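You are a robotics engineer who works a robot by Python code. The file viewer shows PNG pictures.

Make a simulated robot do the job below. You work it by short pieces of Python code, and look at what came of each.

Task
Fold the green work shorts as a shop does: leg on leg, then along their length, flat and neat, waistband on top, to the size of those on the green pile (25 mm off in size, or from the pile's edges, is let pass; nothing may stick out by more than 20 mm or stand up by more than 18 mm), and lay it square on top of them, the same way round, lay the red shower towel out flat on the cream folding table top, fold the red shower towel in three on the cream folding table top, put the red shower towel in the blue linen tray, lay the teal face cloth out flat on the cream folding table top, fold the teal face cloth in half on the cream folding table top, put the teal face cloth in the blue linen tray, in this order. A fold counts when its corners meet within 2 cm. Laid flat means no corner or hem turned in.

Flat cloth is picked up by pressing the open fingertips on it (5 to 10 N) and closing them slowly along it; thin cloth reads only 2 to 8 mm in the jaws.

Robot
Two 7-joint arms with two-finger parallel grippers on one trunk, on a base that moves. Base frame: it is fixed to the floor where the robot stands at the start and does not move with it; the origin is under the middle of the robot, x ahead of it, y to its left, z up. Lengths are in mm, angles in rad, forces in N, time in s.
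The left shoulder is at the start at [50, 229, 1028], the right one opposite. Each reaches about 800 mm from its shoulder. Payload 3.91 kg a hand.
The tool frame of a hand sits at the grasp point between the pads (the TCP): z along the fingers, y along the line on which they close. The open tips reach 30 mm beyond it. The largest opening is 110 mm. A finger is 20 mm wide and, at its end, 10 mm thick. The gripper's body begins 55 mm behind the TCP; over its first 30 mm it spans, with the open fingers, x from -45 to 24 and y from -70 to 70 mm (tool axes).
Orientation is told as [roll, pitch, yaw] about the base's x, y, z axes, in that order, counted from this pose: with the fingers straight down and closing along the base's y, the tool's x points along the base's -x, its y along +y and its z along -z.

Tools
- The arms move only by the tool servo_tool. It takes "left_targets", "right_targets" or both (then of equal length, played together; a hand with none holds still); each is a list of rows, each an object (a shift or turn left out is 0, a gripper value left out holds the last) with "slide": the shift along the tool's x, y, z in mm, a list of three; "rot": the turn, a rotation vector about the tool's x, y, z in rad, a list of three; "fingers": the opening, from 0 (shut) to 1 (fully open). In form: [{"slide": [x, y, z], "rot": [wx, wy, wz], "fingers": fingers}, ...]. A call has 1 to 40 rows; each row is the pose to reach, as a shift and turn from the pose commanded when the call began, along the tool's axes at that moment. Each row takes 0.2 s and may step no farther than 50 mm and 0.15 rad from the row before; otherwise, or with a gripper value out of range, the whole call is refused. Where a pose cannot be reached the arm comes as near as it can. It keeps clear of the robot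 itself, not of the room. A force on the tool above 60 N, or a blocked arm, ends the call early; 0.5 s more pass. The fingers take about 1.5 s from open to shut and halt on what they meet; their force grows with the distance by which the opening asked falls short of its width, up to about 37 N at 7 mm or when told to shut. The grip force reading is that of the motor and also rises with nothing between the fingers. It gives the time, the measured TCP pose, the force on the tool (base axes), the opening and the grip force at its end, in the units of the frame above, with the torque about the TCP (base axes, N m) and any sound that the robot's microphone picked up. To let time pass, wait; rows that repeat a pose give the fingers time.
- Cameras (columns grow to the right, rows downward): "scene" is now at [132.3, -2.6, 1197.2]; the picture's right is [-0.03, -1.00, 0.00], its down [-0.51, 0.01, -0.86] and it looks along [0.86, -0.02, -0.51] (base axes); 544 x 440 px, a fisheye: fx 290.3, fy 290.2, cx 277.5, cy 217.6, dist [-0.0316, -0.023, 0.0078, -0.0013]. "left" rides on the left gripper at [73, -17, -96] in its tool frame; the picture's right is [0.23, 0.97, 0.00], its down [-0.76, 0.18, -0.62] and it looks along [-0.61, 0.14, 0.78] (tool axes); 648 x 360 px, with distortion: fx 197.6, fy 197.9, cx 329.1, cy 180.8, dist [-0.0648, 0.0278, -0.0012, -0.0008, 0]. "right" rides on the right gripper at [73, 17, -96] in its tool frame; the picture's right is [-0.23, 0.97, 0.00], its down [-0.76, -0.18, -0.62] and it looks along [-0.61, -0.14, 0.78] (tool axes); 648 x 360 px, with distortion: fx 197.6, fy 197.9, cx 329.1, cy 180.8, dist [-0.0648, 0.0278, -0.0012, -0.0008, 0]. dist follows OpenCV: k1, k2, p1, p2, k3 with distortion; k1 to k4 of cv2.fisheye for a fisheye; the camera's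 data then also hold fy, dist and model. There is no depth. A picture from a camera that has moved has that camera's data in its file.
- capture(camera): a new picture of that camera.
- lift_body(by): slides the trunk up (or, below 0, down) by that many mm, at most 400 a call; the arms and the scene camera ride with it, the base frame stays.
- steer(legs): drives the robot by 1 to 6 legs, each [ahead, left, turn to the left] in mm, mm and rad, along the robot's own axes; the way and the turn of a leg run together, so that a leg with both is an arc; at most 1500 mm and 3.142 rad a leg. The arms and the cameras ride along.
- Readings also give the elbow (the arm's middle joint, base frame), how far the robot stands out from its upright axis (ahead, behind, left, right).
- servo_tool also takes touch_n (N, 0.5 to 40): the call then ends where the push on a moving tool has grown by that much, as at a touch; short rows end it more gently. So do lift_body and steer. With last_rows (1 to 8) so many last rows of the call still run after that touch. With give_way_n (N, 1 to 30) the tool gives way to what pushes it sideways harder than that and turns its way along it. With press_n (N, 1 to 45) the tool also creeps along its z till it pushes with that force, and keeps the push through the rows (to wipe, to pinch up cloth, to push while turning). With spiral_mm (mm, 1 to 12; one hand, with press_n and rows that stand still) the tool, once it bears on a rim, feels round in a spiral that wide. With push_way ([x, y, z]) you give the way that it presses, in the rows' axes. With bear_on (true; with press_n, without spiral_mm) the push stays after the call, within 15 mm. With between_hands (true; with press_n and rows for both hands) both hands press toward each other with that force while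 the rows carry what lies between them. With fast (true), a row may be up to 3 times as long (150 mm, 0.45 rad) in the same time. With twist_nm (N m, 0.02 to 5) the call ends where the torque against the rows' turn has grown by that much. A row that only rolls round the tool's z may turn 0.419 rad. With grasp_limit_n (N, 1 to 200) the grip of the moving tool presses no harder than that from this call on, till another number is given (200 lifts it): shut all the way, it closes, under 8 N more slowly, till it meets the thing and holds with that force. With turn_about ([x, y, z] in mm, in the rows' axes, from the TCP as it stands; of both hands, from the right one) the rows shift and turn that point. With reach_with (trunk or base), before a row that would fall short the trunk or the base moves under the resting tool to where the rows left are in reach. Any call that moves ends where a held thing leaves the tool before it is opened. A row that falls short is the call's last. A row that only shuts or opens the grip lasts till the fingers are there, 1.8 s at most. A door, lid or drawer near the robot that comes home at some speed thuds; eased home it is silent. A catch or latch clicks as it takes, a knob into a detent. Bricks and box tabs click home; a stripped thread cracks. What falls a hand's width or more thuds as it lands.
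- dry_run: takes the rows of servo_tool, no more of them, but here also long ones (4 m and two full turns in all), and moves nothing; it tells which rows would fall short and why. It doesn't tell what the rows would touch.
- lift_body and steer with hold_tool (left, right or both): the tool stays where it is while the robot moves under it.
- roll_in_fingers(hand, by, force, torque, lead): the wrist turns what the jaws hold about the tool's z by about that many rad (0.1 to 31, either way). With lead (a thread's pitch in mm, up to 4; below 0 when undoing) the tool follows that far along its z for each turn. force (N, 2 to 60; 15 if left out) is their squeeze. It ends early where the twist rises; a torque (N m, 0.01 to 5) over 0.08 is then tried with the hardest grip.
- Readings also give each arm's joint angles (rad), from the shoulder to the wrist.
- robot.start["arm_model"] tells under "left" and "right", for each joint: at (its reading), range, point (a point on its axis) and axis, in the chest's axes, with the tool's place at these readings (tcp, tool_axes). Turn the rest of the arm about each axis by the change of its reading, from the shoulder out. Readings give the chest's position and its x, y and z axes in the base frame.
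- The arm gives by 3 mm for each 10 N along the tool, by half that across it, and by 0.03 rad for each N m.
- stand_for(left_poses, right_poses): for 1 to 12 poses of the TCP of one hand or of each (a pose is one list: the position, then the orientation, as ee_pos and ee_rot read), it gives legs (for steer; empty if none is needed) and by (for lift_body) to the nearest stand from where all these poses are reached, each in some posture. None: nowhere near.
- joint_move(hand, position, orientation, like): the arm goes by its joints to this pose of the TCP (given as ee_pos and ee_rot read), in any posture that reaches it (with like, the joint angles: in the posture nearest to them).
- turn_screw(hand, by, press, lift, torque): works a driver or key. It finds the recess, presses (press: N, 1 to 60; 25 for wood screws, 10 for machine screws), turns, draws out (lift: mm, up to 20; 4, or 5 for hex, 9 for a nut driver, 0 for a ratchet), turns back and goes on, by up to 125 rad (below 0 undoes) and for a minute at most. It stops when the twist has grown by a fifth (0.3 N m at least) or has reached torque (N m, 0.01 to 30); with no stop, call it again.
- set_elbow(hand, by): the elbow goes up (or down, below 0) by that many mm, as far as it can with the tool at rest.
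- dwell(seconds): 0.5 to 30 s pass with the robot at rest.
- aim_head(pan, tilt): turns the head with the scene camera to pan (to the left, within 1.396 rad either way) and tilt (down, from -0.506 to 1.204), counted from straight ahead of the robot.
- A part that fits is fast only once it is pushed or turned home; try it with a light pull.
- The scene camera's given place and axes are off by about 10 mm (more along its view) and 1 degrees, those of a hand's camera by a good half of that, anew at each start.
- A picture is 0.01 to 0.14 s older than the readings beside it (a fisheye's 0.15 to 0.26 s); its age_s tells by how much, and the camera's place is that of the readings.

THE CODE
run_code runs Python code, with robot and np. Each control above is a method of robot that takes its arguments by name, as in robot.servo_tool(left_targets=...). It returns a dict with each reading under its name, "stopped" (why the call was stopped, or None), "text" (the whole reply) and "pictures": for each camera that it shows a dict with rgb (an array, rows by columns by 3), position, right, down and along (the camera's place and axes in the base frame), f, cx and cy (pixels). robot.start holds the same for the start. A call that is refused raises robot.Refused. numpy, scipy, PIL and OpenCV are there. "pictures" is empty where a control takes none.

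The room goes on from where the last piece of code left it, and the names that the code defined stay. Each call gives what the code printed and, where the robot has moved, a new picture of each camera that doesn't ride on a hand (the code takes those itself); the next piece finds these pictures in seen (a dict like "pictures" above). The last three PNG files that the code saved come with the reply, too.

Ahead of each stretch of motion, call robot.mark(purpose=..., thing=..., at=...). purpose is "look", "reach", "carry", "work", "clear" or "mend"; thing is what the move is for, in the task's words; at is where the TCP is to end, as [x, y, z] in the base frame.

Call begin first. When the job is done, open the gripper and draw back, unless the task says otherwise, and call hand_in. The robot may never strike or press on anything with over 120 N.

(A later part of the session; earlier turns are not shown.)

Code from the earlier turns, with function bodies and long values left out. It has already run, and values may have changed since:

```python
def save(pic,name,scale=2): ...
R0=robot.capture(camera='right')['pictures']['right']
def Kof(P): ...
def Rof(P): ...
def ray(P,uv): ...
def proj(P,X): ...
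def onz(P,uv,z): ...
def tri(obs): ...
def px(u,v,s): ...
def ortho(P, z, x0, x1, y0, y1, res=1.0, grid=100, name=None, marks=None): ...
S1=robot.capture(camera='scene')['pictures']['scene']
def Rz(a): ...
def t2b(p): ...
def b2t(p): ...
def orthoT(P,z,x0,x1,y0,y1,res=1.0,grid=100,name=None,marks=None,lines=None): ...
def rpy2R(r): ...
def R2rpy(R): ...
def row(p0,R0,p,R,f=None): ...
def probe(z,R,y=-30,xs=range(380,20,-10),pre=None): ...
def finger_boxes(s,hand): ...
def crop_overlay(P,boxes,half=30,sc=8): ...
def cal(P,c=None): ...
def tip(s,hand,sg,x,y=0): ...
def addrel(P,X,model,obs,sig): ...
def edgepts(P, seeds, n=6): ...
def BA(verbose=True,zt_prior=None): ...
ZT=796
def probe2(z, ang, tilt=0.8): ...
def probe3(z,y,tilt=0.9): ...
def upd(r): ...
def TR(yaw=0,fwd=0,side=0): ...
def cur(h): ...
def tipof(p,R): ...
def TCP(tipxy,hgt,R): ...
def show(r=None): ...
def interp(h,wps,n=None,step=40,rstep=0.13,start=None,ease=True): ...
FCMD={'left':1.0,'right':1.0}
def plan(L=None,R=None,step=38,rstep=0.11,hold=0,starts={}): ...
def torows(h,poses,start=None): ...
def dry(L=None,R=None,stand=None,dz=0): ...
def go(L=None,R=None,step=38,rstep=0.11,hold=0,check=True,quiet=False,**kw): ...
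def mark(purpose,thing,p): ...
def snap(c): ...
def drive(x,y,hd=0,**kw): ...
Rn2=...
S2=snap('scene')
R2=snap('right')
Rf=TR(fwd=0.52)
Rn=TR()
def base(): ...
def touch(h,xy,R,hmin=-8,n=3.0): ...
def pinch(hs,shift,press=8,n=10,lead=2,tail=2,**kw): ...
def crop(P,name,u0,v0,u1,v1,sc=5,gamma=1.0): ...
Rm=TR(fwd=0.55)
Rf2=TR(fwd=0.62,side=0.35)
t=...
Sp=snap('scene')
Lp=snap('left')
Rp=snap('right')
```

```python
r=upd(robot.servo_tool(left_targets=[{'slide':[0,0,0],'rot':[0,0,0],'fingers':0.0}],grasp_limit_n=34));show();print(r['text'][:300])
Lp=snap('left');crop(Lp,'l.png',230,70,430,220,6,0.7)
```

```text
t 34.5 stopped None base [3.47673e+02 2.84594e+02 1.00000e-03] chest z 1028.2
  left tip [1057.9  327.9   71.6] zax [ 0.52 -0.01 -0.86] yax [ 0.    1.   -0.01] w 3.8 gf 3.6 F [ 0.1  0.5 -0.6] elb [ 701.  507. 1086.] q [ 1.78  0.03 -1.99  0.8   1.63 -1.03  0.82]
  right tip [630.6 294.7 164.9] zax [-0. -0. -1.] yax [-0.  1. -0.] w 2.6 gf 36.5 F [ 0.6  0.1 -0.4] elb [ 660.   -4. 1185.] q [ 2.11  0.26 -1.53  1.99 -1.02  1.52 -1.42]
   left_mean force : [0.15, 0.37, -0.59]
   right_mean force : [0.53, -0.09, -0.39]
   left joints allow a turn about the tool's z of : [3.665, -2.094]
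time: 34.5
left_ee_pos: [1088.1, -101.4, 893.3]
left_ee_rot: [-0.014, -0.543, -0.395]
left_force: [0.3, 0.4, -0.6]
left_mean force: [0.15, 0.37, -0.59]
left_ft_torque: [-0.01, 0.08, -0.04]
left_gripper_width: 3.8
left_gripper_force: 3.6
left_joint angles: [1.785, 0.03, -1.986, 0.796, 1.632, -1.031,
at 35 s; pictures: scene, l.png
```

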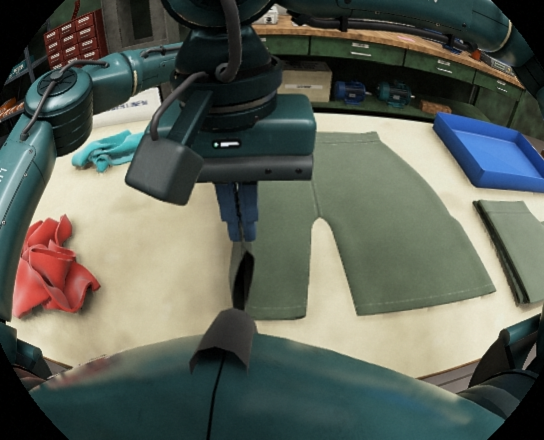

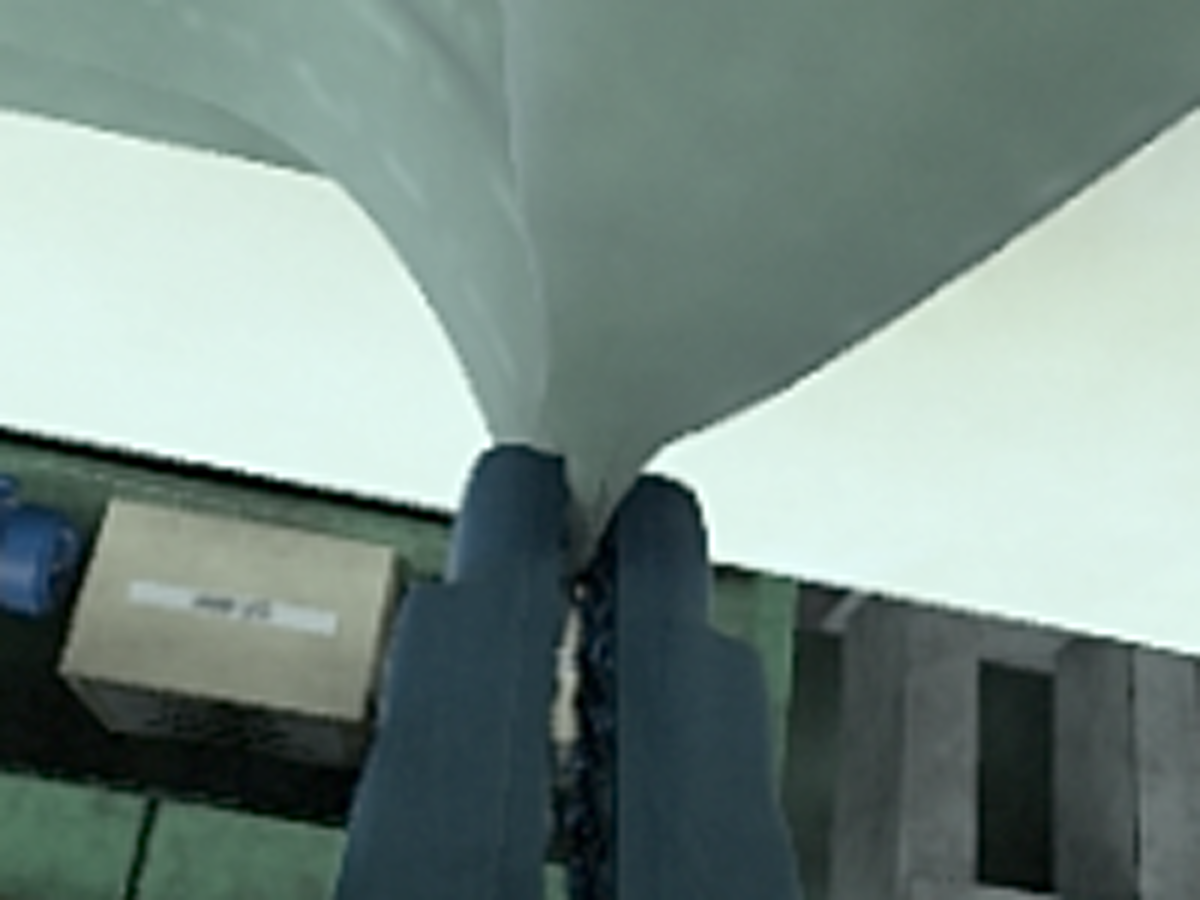

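```python
mark('work','green work shorts',TCP((1058,38),72,Rm))
b=base();r=drive(b[0],b[1]-285,0);show()
Sp=snap('scene');save(Sp,'s.png',3);Lp=snap('left');save(Lp,'l.png');Rp=snap('right');save(Rp,'r.png')
```

```text
t 37.7 stopped None base [ 3.50244e+02 -3.53000e+00  1.30000e-02] chest z 1028.2
  left tip [1059.9   45.    71.3] zax [ 0.52 -0.01 -0.86] yax [-0.    1.   -0.01] w 3.8 gf 3.7 F [-0.5  0.8 -1.1] elb [ 702.  221. 1086.] q [ 1.78  0.03 -1.99  0.8   1.63 -1.03  0.82]
  right tip [632.6   8.7 164.9] zax [-0. -0. -1.] yax [-0.01  1.   -0.  ] w 2.6 gf 37.1 F [ 0.4  0.3 -0.5] elb [ 665. -290. 1185.] q [ 2.11  0.26 -1.53  1.99 -1.02  1.52 -1.42]
at 38 s; pictures: scene, s.png, l.png, r.png
```

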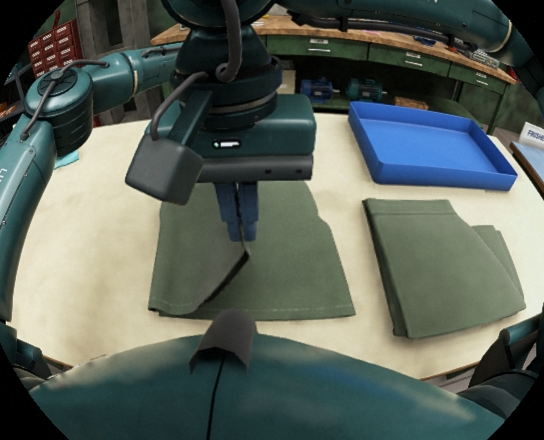

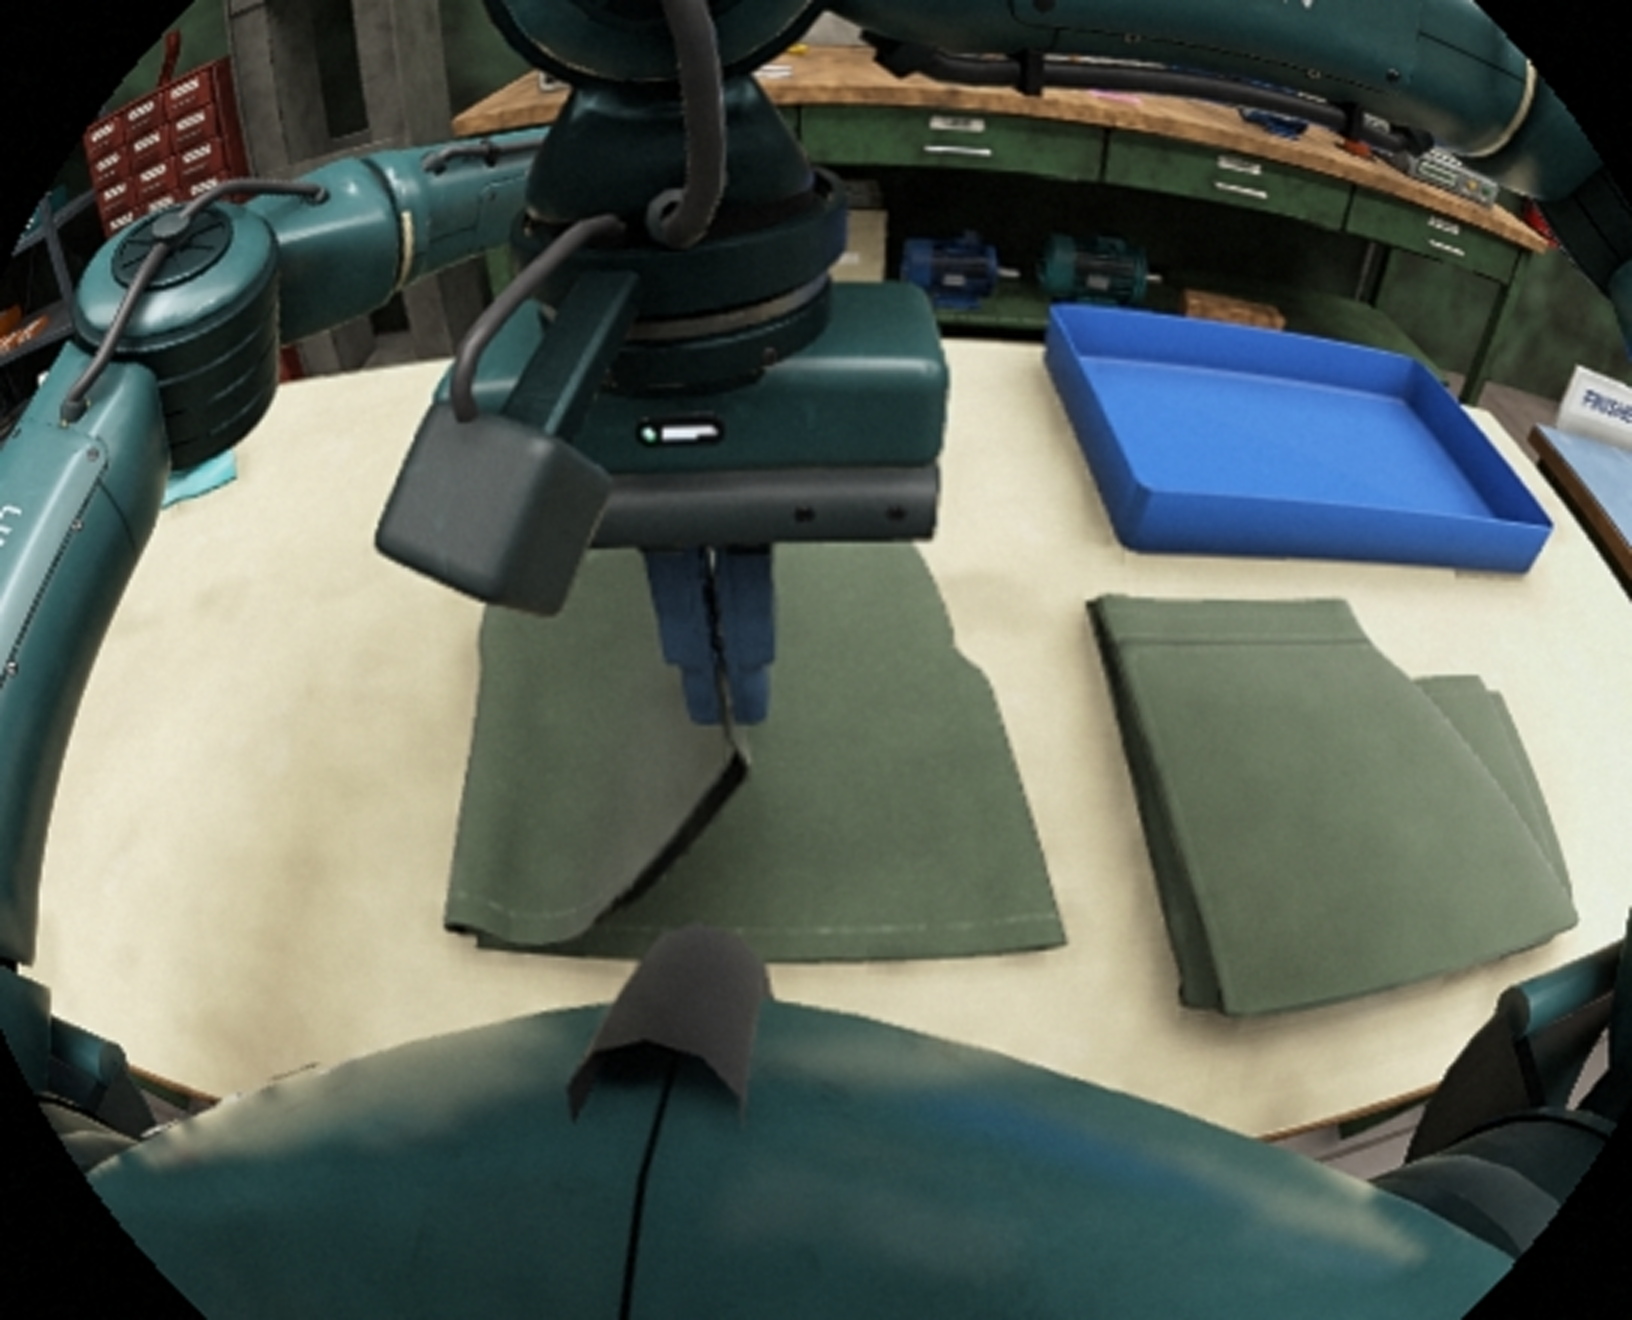

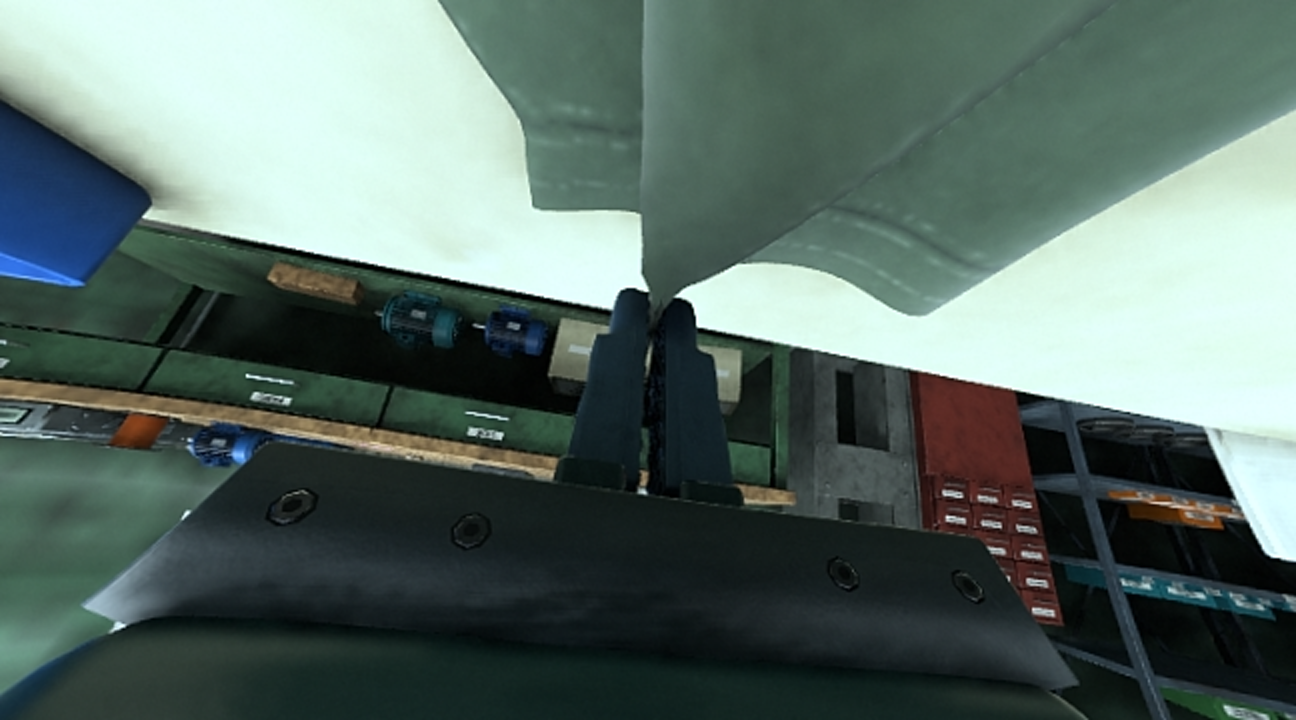

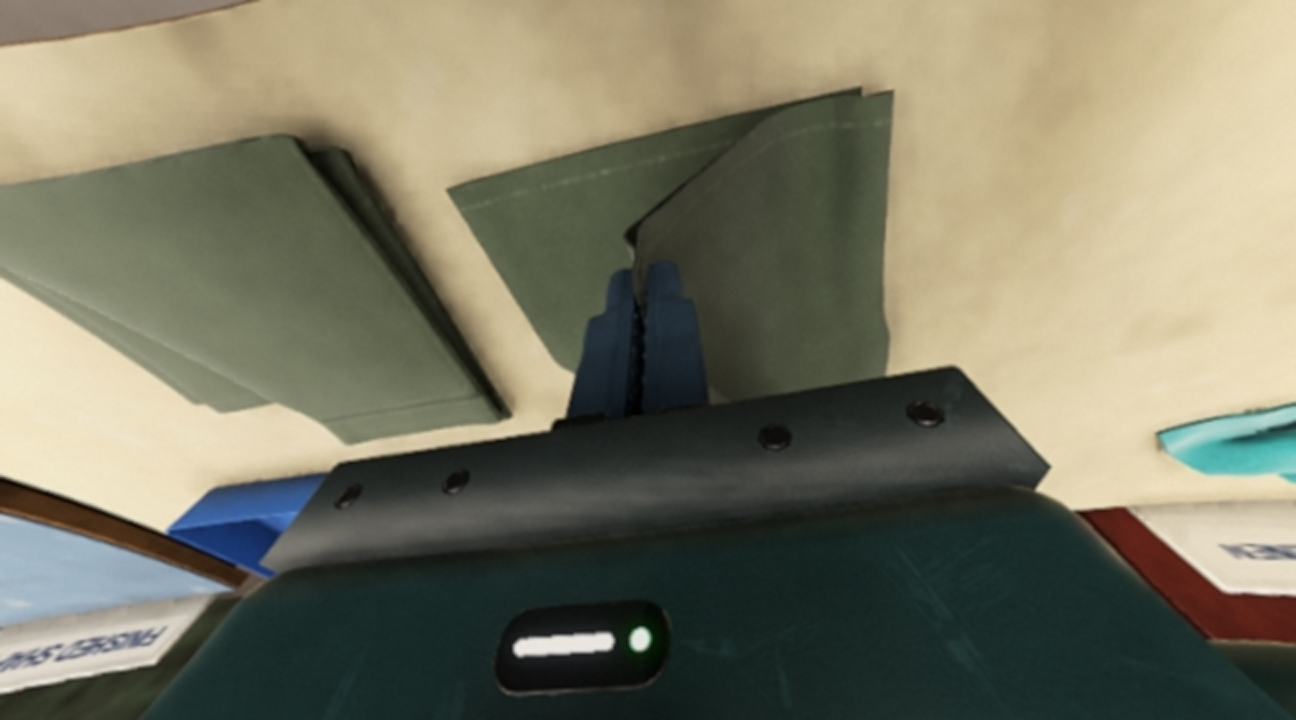

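```python
S3,L3,R3=Sp,Lp,Rp
def at(P,u,v,sc,h): return (b2t(onz(cal(P),[px(u,v,sc)],ZT+h)[0])[:2]).round(1)
def tri2(*obs):
    X,e=tri([(cal(P),px(u,v,sc)) for P,u,v,sc in obs]);return (b2t(X)-[0,0,ZT]).round(1),e
print('fold far',at(L3,915,315,2,15),at(L3,915,315,2,25),'lower waist corner',at(L3,535,208,2,9))
print('ro',tri2((S3,1067,943,3),(R3,447,189,2)),'ri',tri2((S3,477,947,3),(R3,861,87,2)),'top inner',tri2((S3,445,927,3),(R3,893,91,2)))
print('pile waist R',tri2((S3,1346,599,3),(R3,349,444,2),(S1,1208,213,3),(S2,1568,602,3)))
print('pile waist L',tri2((S3,1103,594,3),(S2,1437,599,3),(S1,1022,193,3)))
print('pile hem1',tri2((S3,1479,675,3),(R3,218,412,2),(R2,115,364,2)))
print('pile fold R',tri2((S3,1578,921,3),(S1,1405,404,3),(R0,123,292,2)))
print('pile fold L',tri2((S3,1228,1013,3),(R3,292,136,2),(R2,103,89,2)))
print('pile low L',tri2((S3,1183,1003,3),(R3,347,151,2)))
orthoT(cal(S3),ZT+22,500,950,-600,-100,0.5,grid=50,name='s.png');
orthoT(cal(R3),ZT+22,500,950,-600,-100,0.5,grid=50,name='r.png');
```

```text
fold far [1099.3  194.1] [1085.7  180.3] lower waist corner [1094.9  -13.2]
ro (array([ 609.3, -135.1,    4.5]), [0.4, 0.4]) ri (array([606.8, 150. ,  -1.8]), [0.3, 0.3]) top inner (array([610.9, 164.2,  10.4]), [0.0, 0.0])
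pile waist R (array([ 828.6, -381.9,   21.1]), [0.9, 3.7, 3.6, 0.8])
pile waist L (array([ 825.5, -193.3,   21.4]), [1.2, 0.7, 1.5])
pile hem1 (array([ 756.4, -479.8,   18.1]), [2.7, 0.9, 2.0])
pile fold R (array([ 559.5, -473.4,   22.1]), [1.0, 0.3, 0.8])
pile fold L (array([ 557.4, -202.3,   22.9]), [0.9, 0.3, 1.2])
pile low L (array([ 572.3, -189.7,    3.4]), [0.2, 0.2])
at 38 s; pictures: s.png, r.png
```

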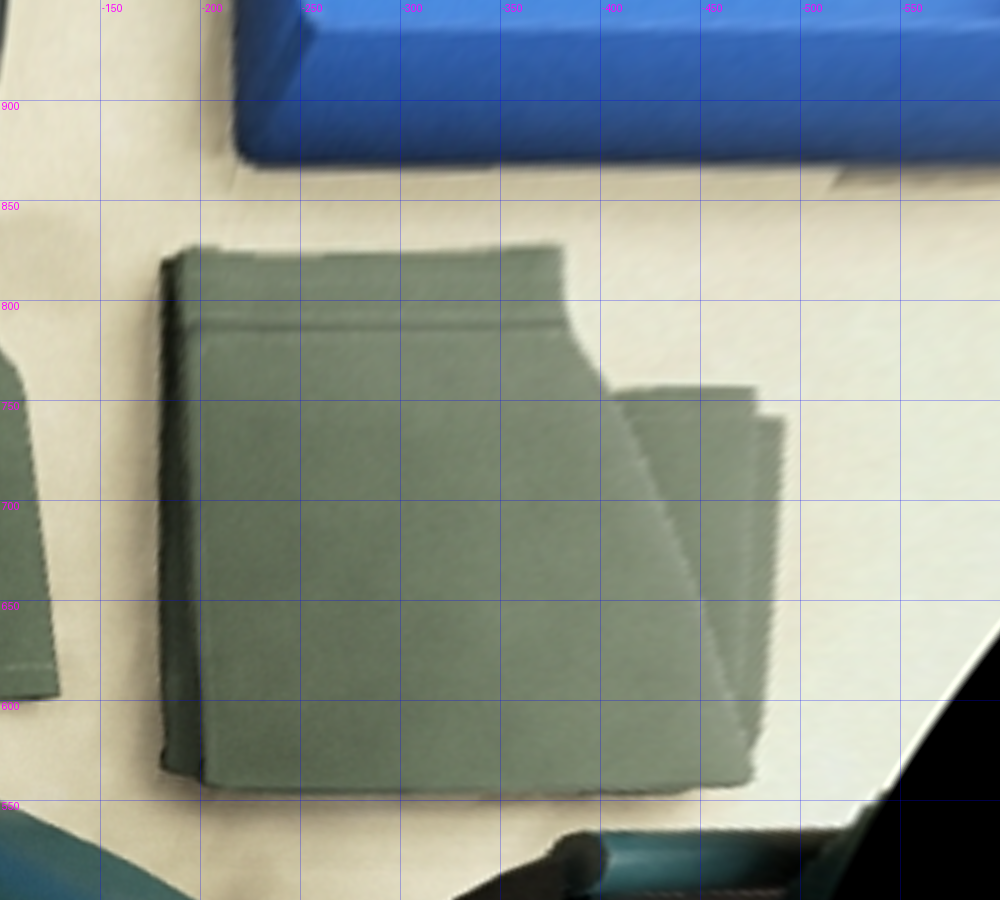

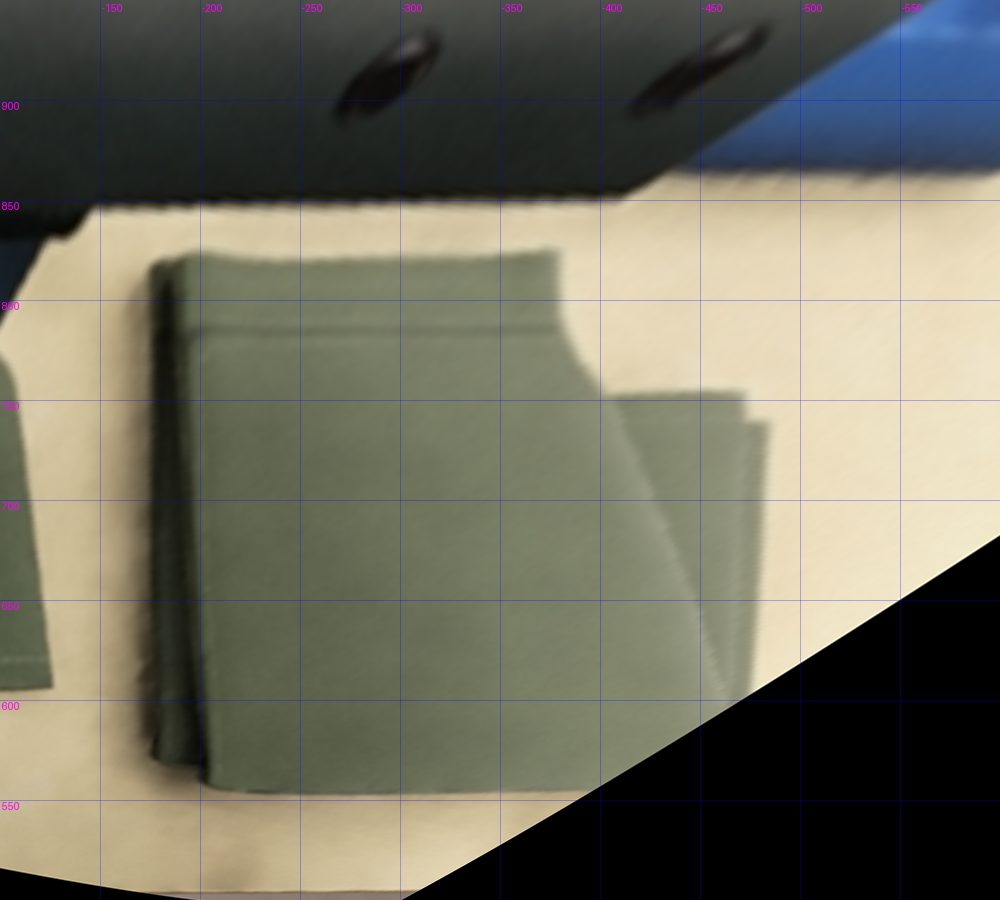

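```python
def lowest(h,p,R):
    cy=-17 if h=='left' else 17
    cam=R@np.array([73,cy,-96.])+p
    body=np.array([[x,y,-55] for x in(-45,24) for y in(-70,70)])@R.T+p
    return 'cam',(cam-[0,0,ZT]).round(0),'body',(body[body[:,2].argmin()]-[0,0,ZT]).round(0)
Rf2=TR(fwd=0.58,side=0.35);Rn2=TR(side=0.6)
print(lowest('left',TCP((1060,8),22,Rf2),Rf2),lowest('right',TCP((626,-103),16,Rn2),Rn2))
mark('work','green work shorts',TCP((626,-103),16,Rn2))
Ra=TR(fwd=0.58,side=0.25);Rb=TR(side=0.35);Rc=TR(side=0.55)
r=go(L=[(TCP((1060,33),66,Ra),Ra),(TCP((1060,20),48,Rf2),Rf2),(TCP((1060,8),24,Rf2),Rf2)],
     R=[(TCP((629,-48),132,Rb),Rb),(TCP((627,-84),78,Rc),Rc),(TCP((626,-102),18,Rn2),Rn2)],step=22)
Sp=snap('scene');save(Sp,'s.png',3);Lp=snap('left');save(Lp,'l.png');Rp=snap('right');save(Rp,'r.png')
```

```text
('cam', array([930., -30.,  78.]), 'body', array([993., -78.,  52.])) ('cam', array([ 553., -160.,  130.]), 'body', array([ 671., -209.,   47.]))
NOT MOVED: right hand would fall short: row 9 (row 9: joint 4 at its end (1 is at the shoulder); short by 19.0 mm and 0.017 rad; the last pose is in reach with the trunk moved by 50.0 mm; with reach_with the robot looks for a place from which the rows are in reach)
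Traceback (most recent call last):
  File "code32", line 11, in <module>
    r=go(L=[(TCP((1060,33),66,Ra),Ra),(TCP((1060,20),48,Rf2),Rf2),(TCP((1060,8),24,Rf2),Rf2)],
  File "code11", line 77, in go
    if 'short' in t: print('NOT MOVED:',t);raise RuntimeError('dry run')
                                           ^^^^^^^^^^^^^^^^^^^^^^^^^^^^^
RuntimeError: dry run
at 38 s; pictures: scene
```

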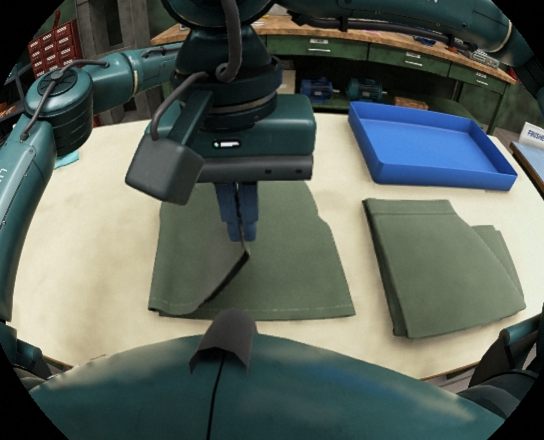

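```python
Rn2=TR(side=0.55,fwd=-0.14);Rb=TR(side=0.3,fwd=-0.05);Rc=TR(side=0.5,fwd=-0.12)
r=go(L=[(TCP((1060,33),66,Ra),Ra),(TCP((1060,20),48,Rf2),Rf2),(TCP((1060,8),24,Rf2),Rf2)],
     R=[(TCP((629,-48),132,Rb),Rb),(TCP((627,-84),78,Rc),Rc),(TCP((626,-102),18,Rn2),Rn2)],step=22)
Sp=snap('scene');save(Sp,'s.png',3);Lp=snap('left');save(Lp,'l.png');Rp=snap('right');save(Rp,'r.png')
```

```text
t 40.3 stopped None base [ 3.50215e+02 -3.97600e+00  1.30000e-02] chest z 1028.2
  left tip [1059.1    7.7   23.9] zax [ 0.55  0.29 -0.79] yax [0.   0.94 0.34] w 3.8 gf 4.2 F [ 0.1  0.2 -0.3] elb [ 674.   86. 1013.] q [ 1.55 -0.42 -2.11  0.16  1.48 -1.17  0.6 ]
  right tip [ 626.4 -102.3   17.8] zax [-0.14  0.52 -0.85] yax [0.   0.85 0.52] w 2.6 gf 36.7 F [-0.   0.3  0.1] elb [ 561. -500. 1020.] q [ 1.53  1.11 -1.64  2.41 -1.35  1.03 -1.96]
   left joints allow a turn about the tool's z of : [3.491, -2.269]
   right joints allow a turn about the tool's z of : [5.061, -1.047]
at 41 s; pictures: scene, s.png, l.png, r.png
```

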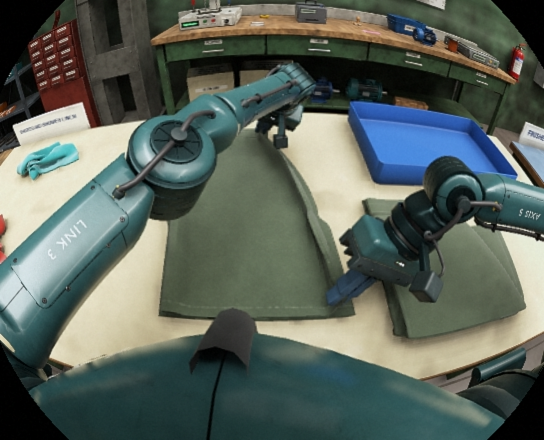

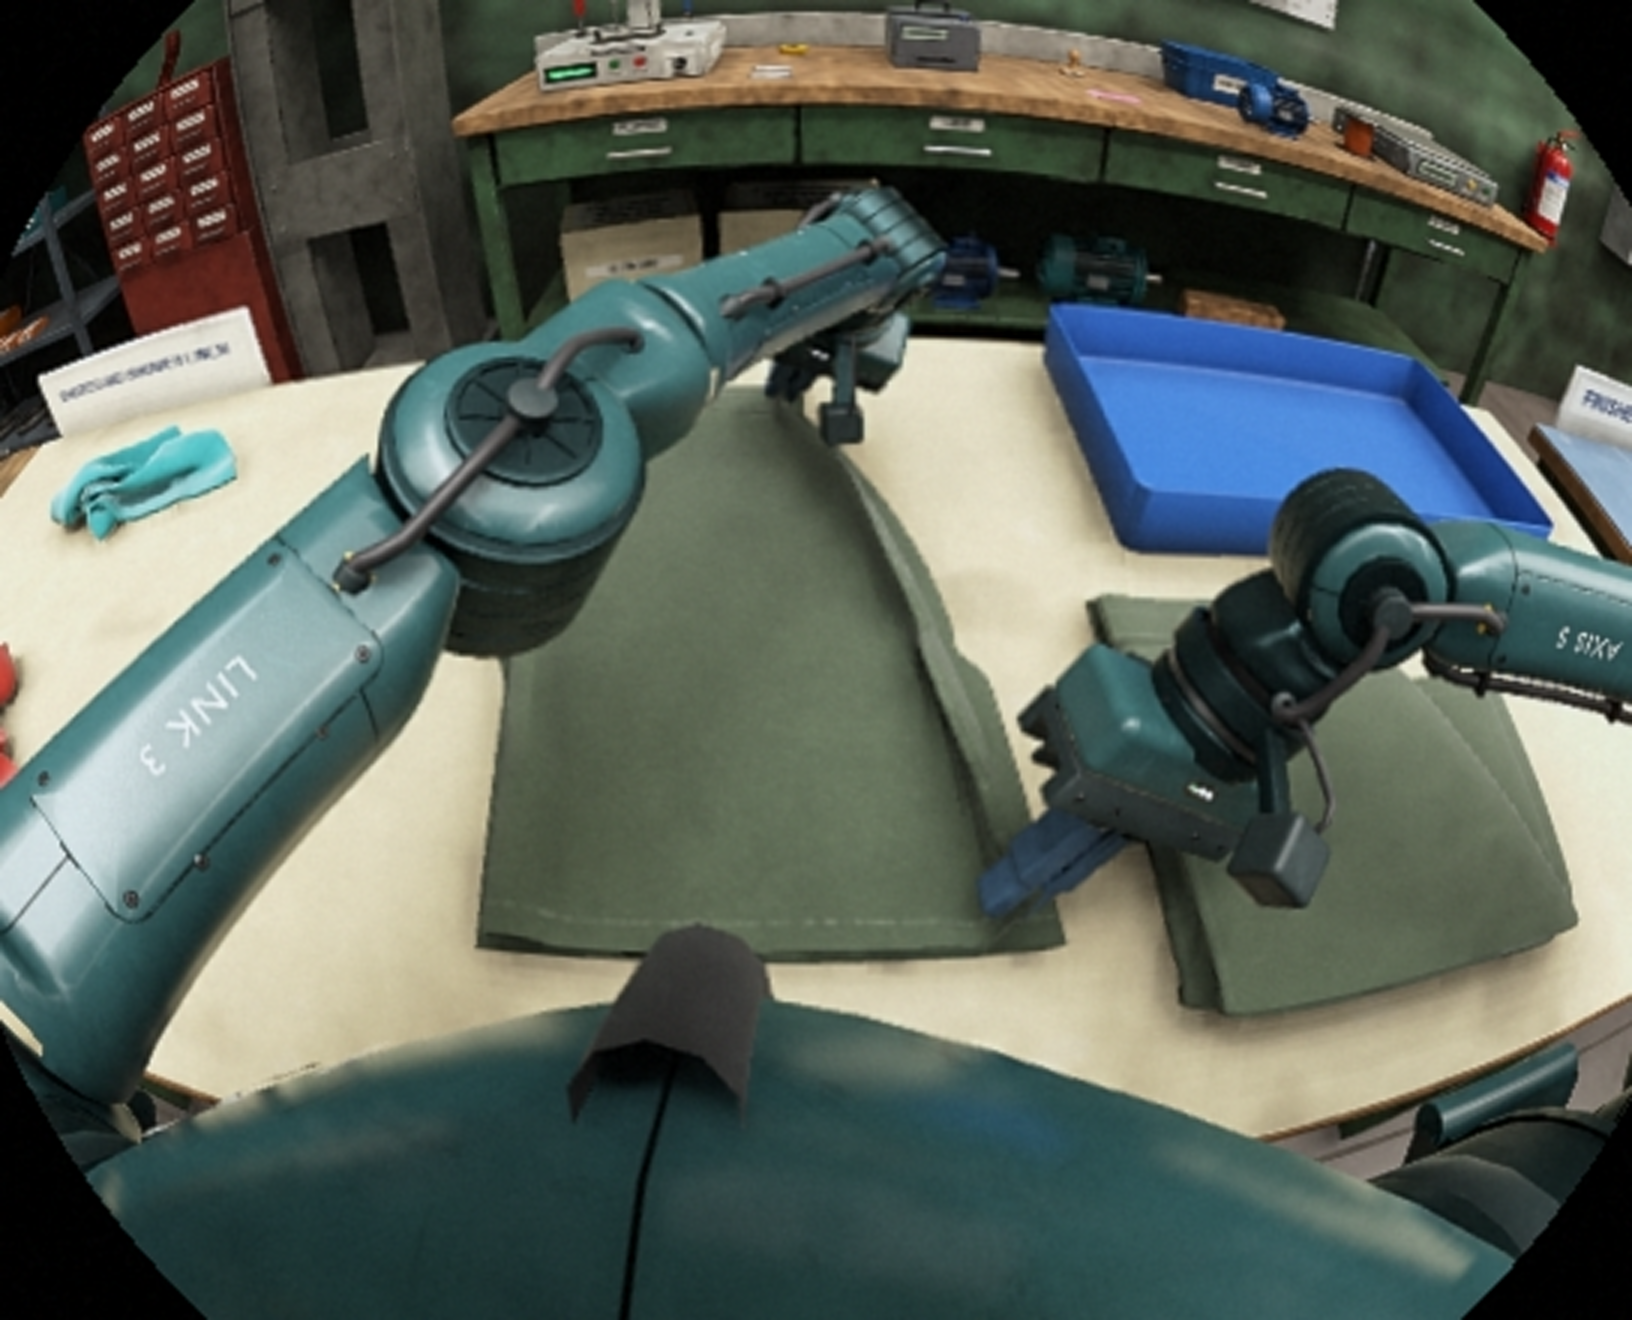

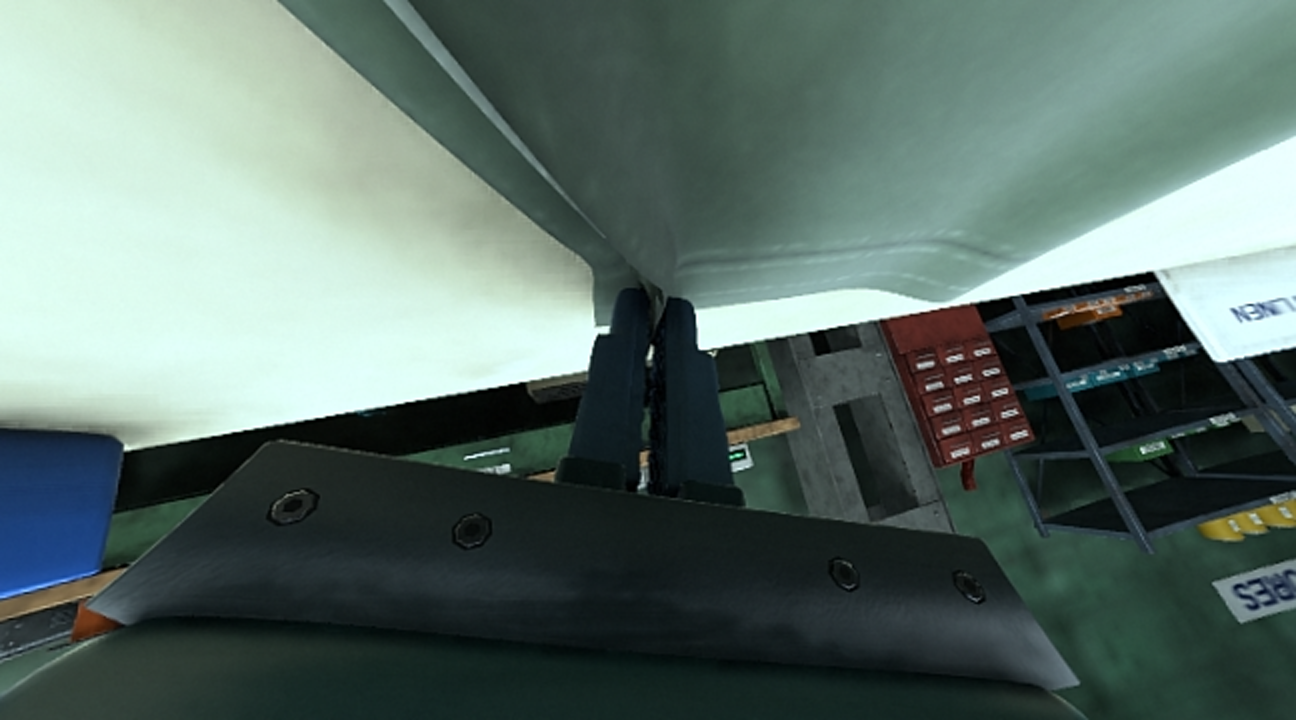

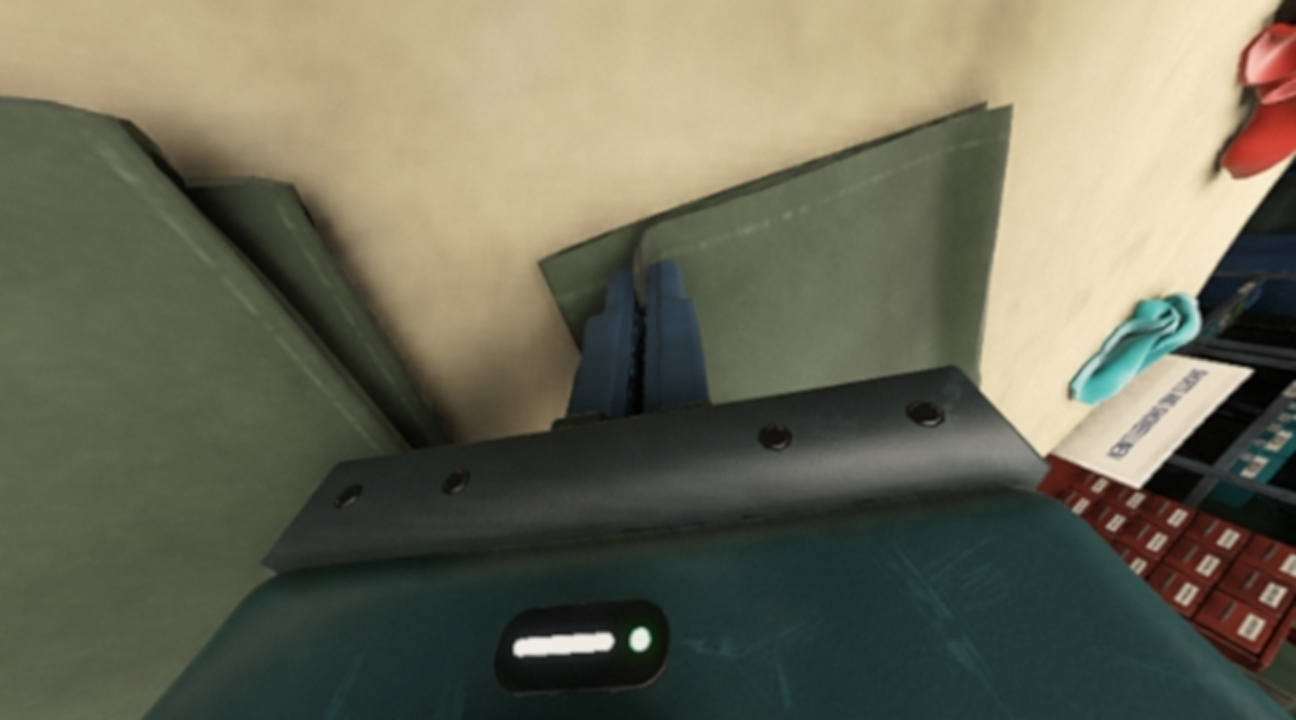

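```python
mark('clear','green work shorts',TCP((660,-135),120,Rn))
Rl3=TR(fwd=0.55,side=0.2)
r=go(L=[(TCP((1059,7),24,Rf2),Rf2,0.2),(TCP((1052,-14),27,Rf2),Rf2,0.24),(TCP((1035,-22),55,Rf2),Rf2,0.3),(TCP((940,60),130,TR(fwd=0.3)),TR(fwd=0.3),0.45)],
     R=[(TCP((626,-104),20,Rn2),Rn2,0.2),(TCP((628,-130),22,Rn2),Rn2,0.22),(TCP((636,-143),55,Rc),Rc,0.3),(TCP((700,-140),130,Rn),Rn,0.45)],step=18,grasp_limit_n=200)
Sp=snap('scene');save(Sp,'s.png',3);Lp=snap('left');save(Lp,'l.png');Rp=snap('right');save(Rp,'r.png')
```

```text
NOT MOVED: left hand would fall short: row 2 (row 2: joint 2 at its end (1 is at the shoulder); short by 15.0 mm and 0.0 rad; another posture of the arm reaches the last pose; with reach_with the robot looks for a place from which the rows are in reach)
Traceback (most recent call last):
  File "code34", line 4, in <module>
    r=go(L=[(TCP((1059,7),24,Rf2),Rf2,0.2),(TCP((1052,-14),27,Rf2),Rf2,0.24),(TCP((1035,-22),55,Rf2),Rf2,0.3),(TCP((940,60),130,TR(fwd=0.3)),TR(fwd=0.3),0.45)],
  File "code11", line 77, in go
    if 'short' in t: print('NOT MOVED:',t);raise RuntimeError('dry run')
                                           ^^^^^^^^^^^^^^^^^^^^^^^^^^^^^
RuntimeError: dry run
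at 41 s; pictures: scene
```

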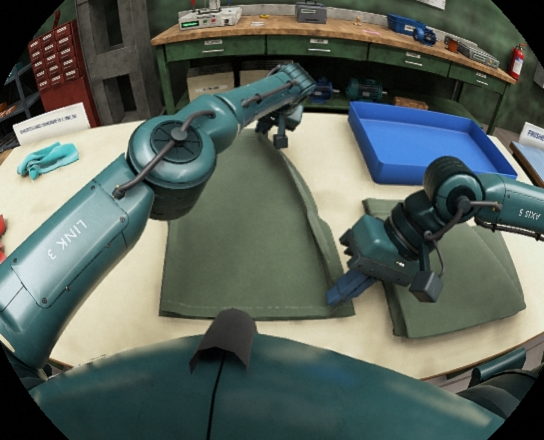

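```python
def grip(L=None,R=None,**kw):
    a={}
    for h,f in(('left',L),('right',R)):
        if f is not None: a[h+'_targets']=[{'slide':[0,0,0],'rot':[0,0,0],'fingers':float(f)}];FCMD[h]=f
    return upd(robot.servo_tool(**a,**kw))
Rl3=TR(fwd=0.58,side=0.18);Rl4=TR(fwd=0.55,side=0.08)
Lw=[(TCP((1055,-14),25,Rl3),Rl3),(TCP((1040,-24),55,Rl4),Rl4,0.3),(TCP((940,60),130,TR(fwd=0.3)),TR(fwd=0.3),0.45)]
Rw=[(TCP((628,-130),22,Rn2),Rn2),(TCP((636,-143),55,Rc),Rc,0.3),(TCP((700,-140),130,Rn),Rn,0.45)]
t=dry(L=Lw,R=Rw);print(t);assert 'short' not in t
grip(L=0.2,R=0.2,grasp_limit_n=200)
r=go(L=Lw,R=Rw,step=20)
Sp=snap('scene');save(Sp,'s.png',3);Lp=snap('left');save(Lp,'l.png');Rp=snap('right');save(Rp,'r.png')
```

```text
every row is in reach
t 44.2 stopped None base [ 3.50346e+02 -4.03000e+00  1.30000e-02] chest z 1028.2
  left tip [940.3  59.9 130.3] zax [ 0.3  -0.   -0.96] yax [ 0.  1. -0.] w 49.7 gf 0.0 F [ 0.2  0.2 -0.3] elb [ 681.  291. 1135.] q [ 1.95  0.26 -1.82  1.26  1.72 -1.37  0.96]
  right tip [ 700.2 -140.4  129.9] zax [ 0.  0. -1.] yax [-0.  1.  0.] w 48.2 gf 0.2 F [0.  0.  0.2] elb [ 626. -430. 1116.] q [ 1.95  0.77 -1.57  2.12 -1.2   1.64 -1.76]
   left joints allow a turn about the tool's z of : [3.84, -2.094]
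   right joints allow a turn about the tool's z of : [5.236, -1.222]
at 44 s; pictures: scene, s.png, l.png, r.png
```

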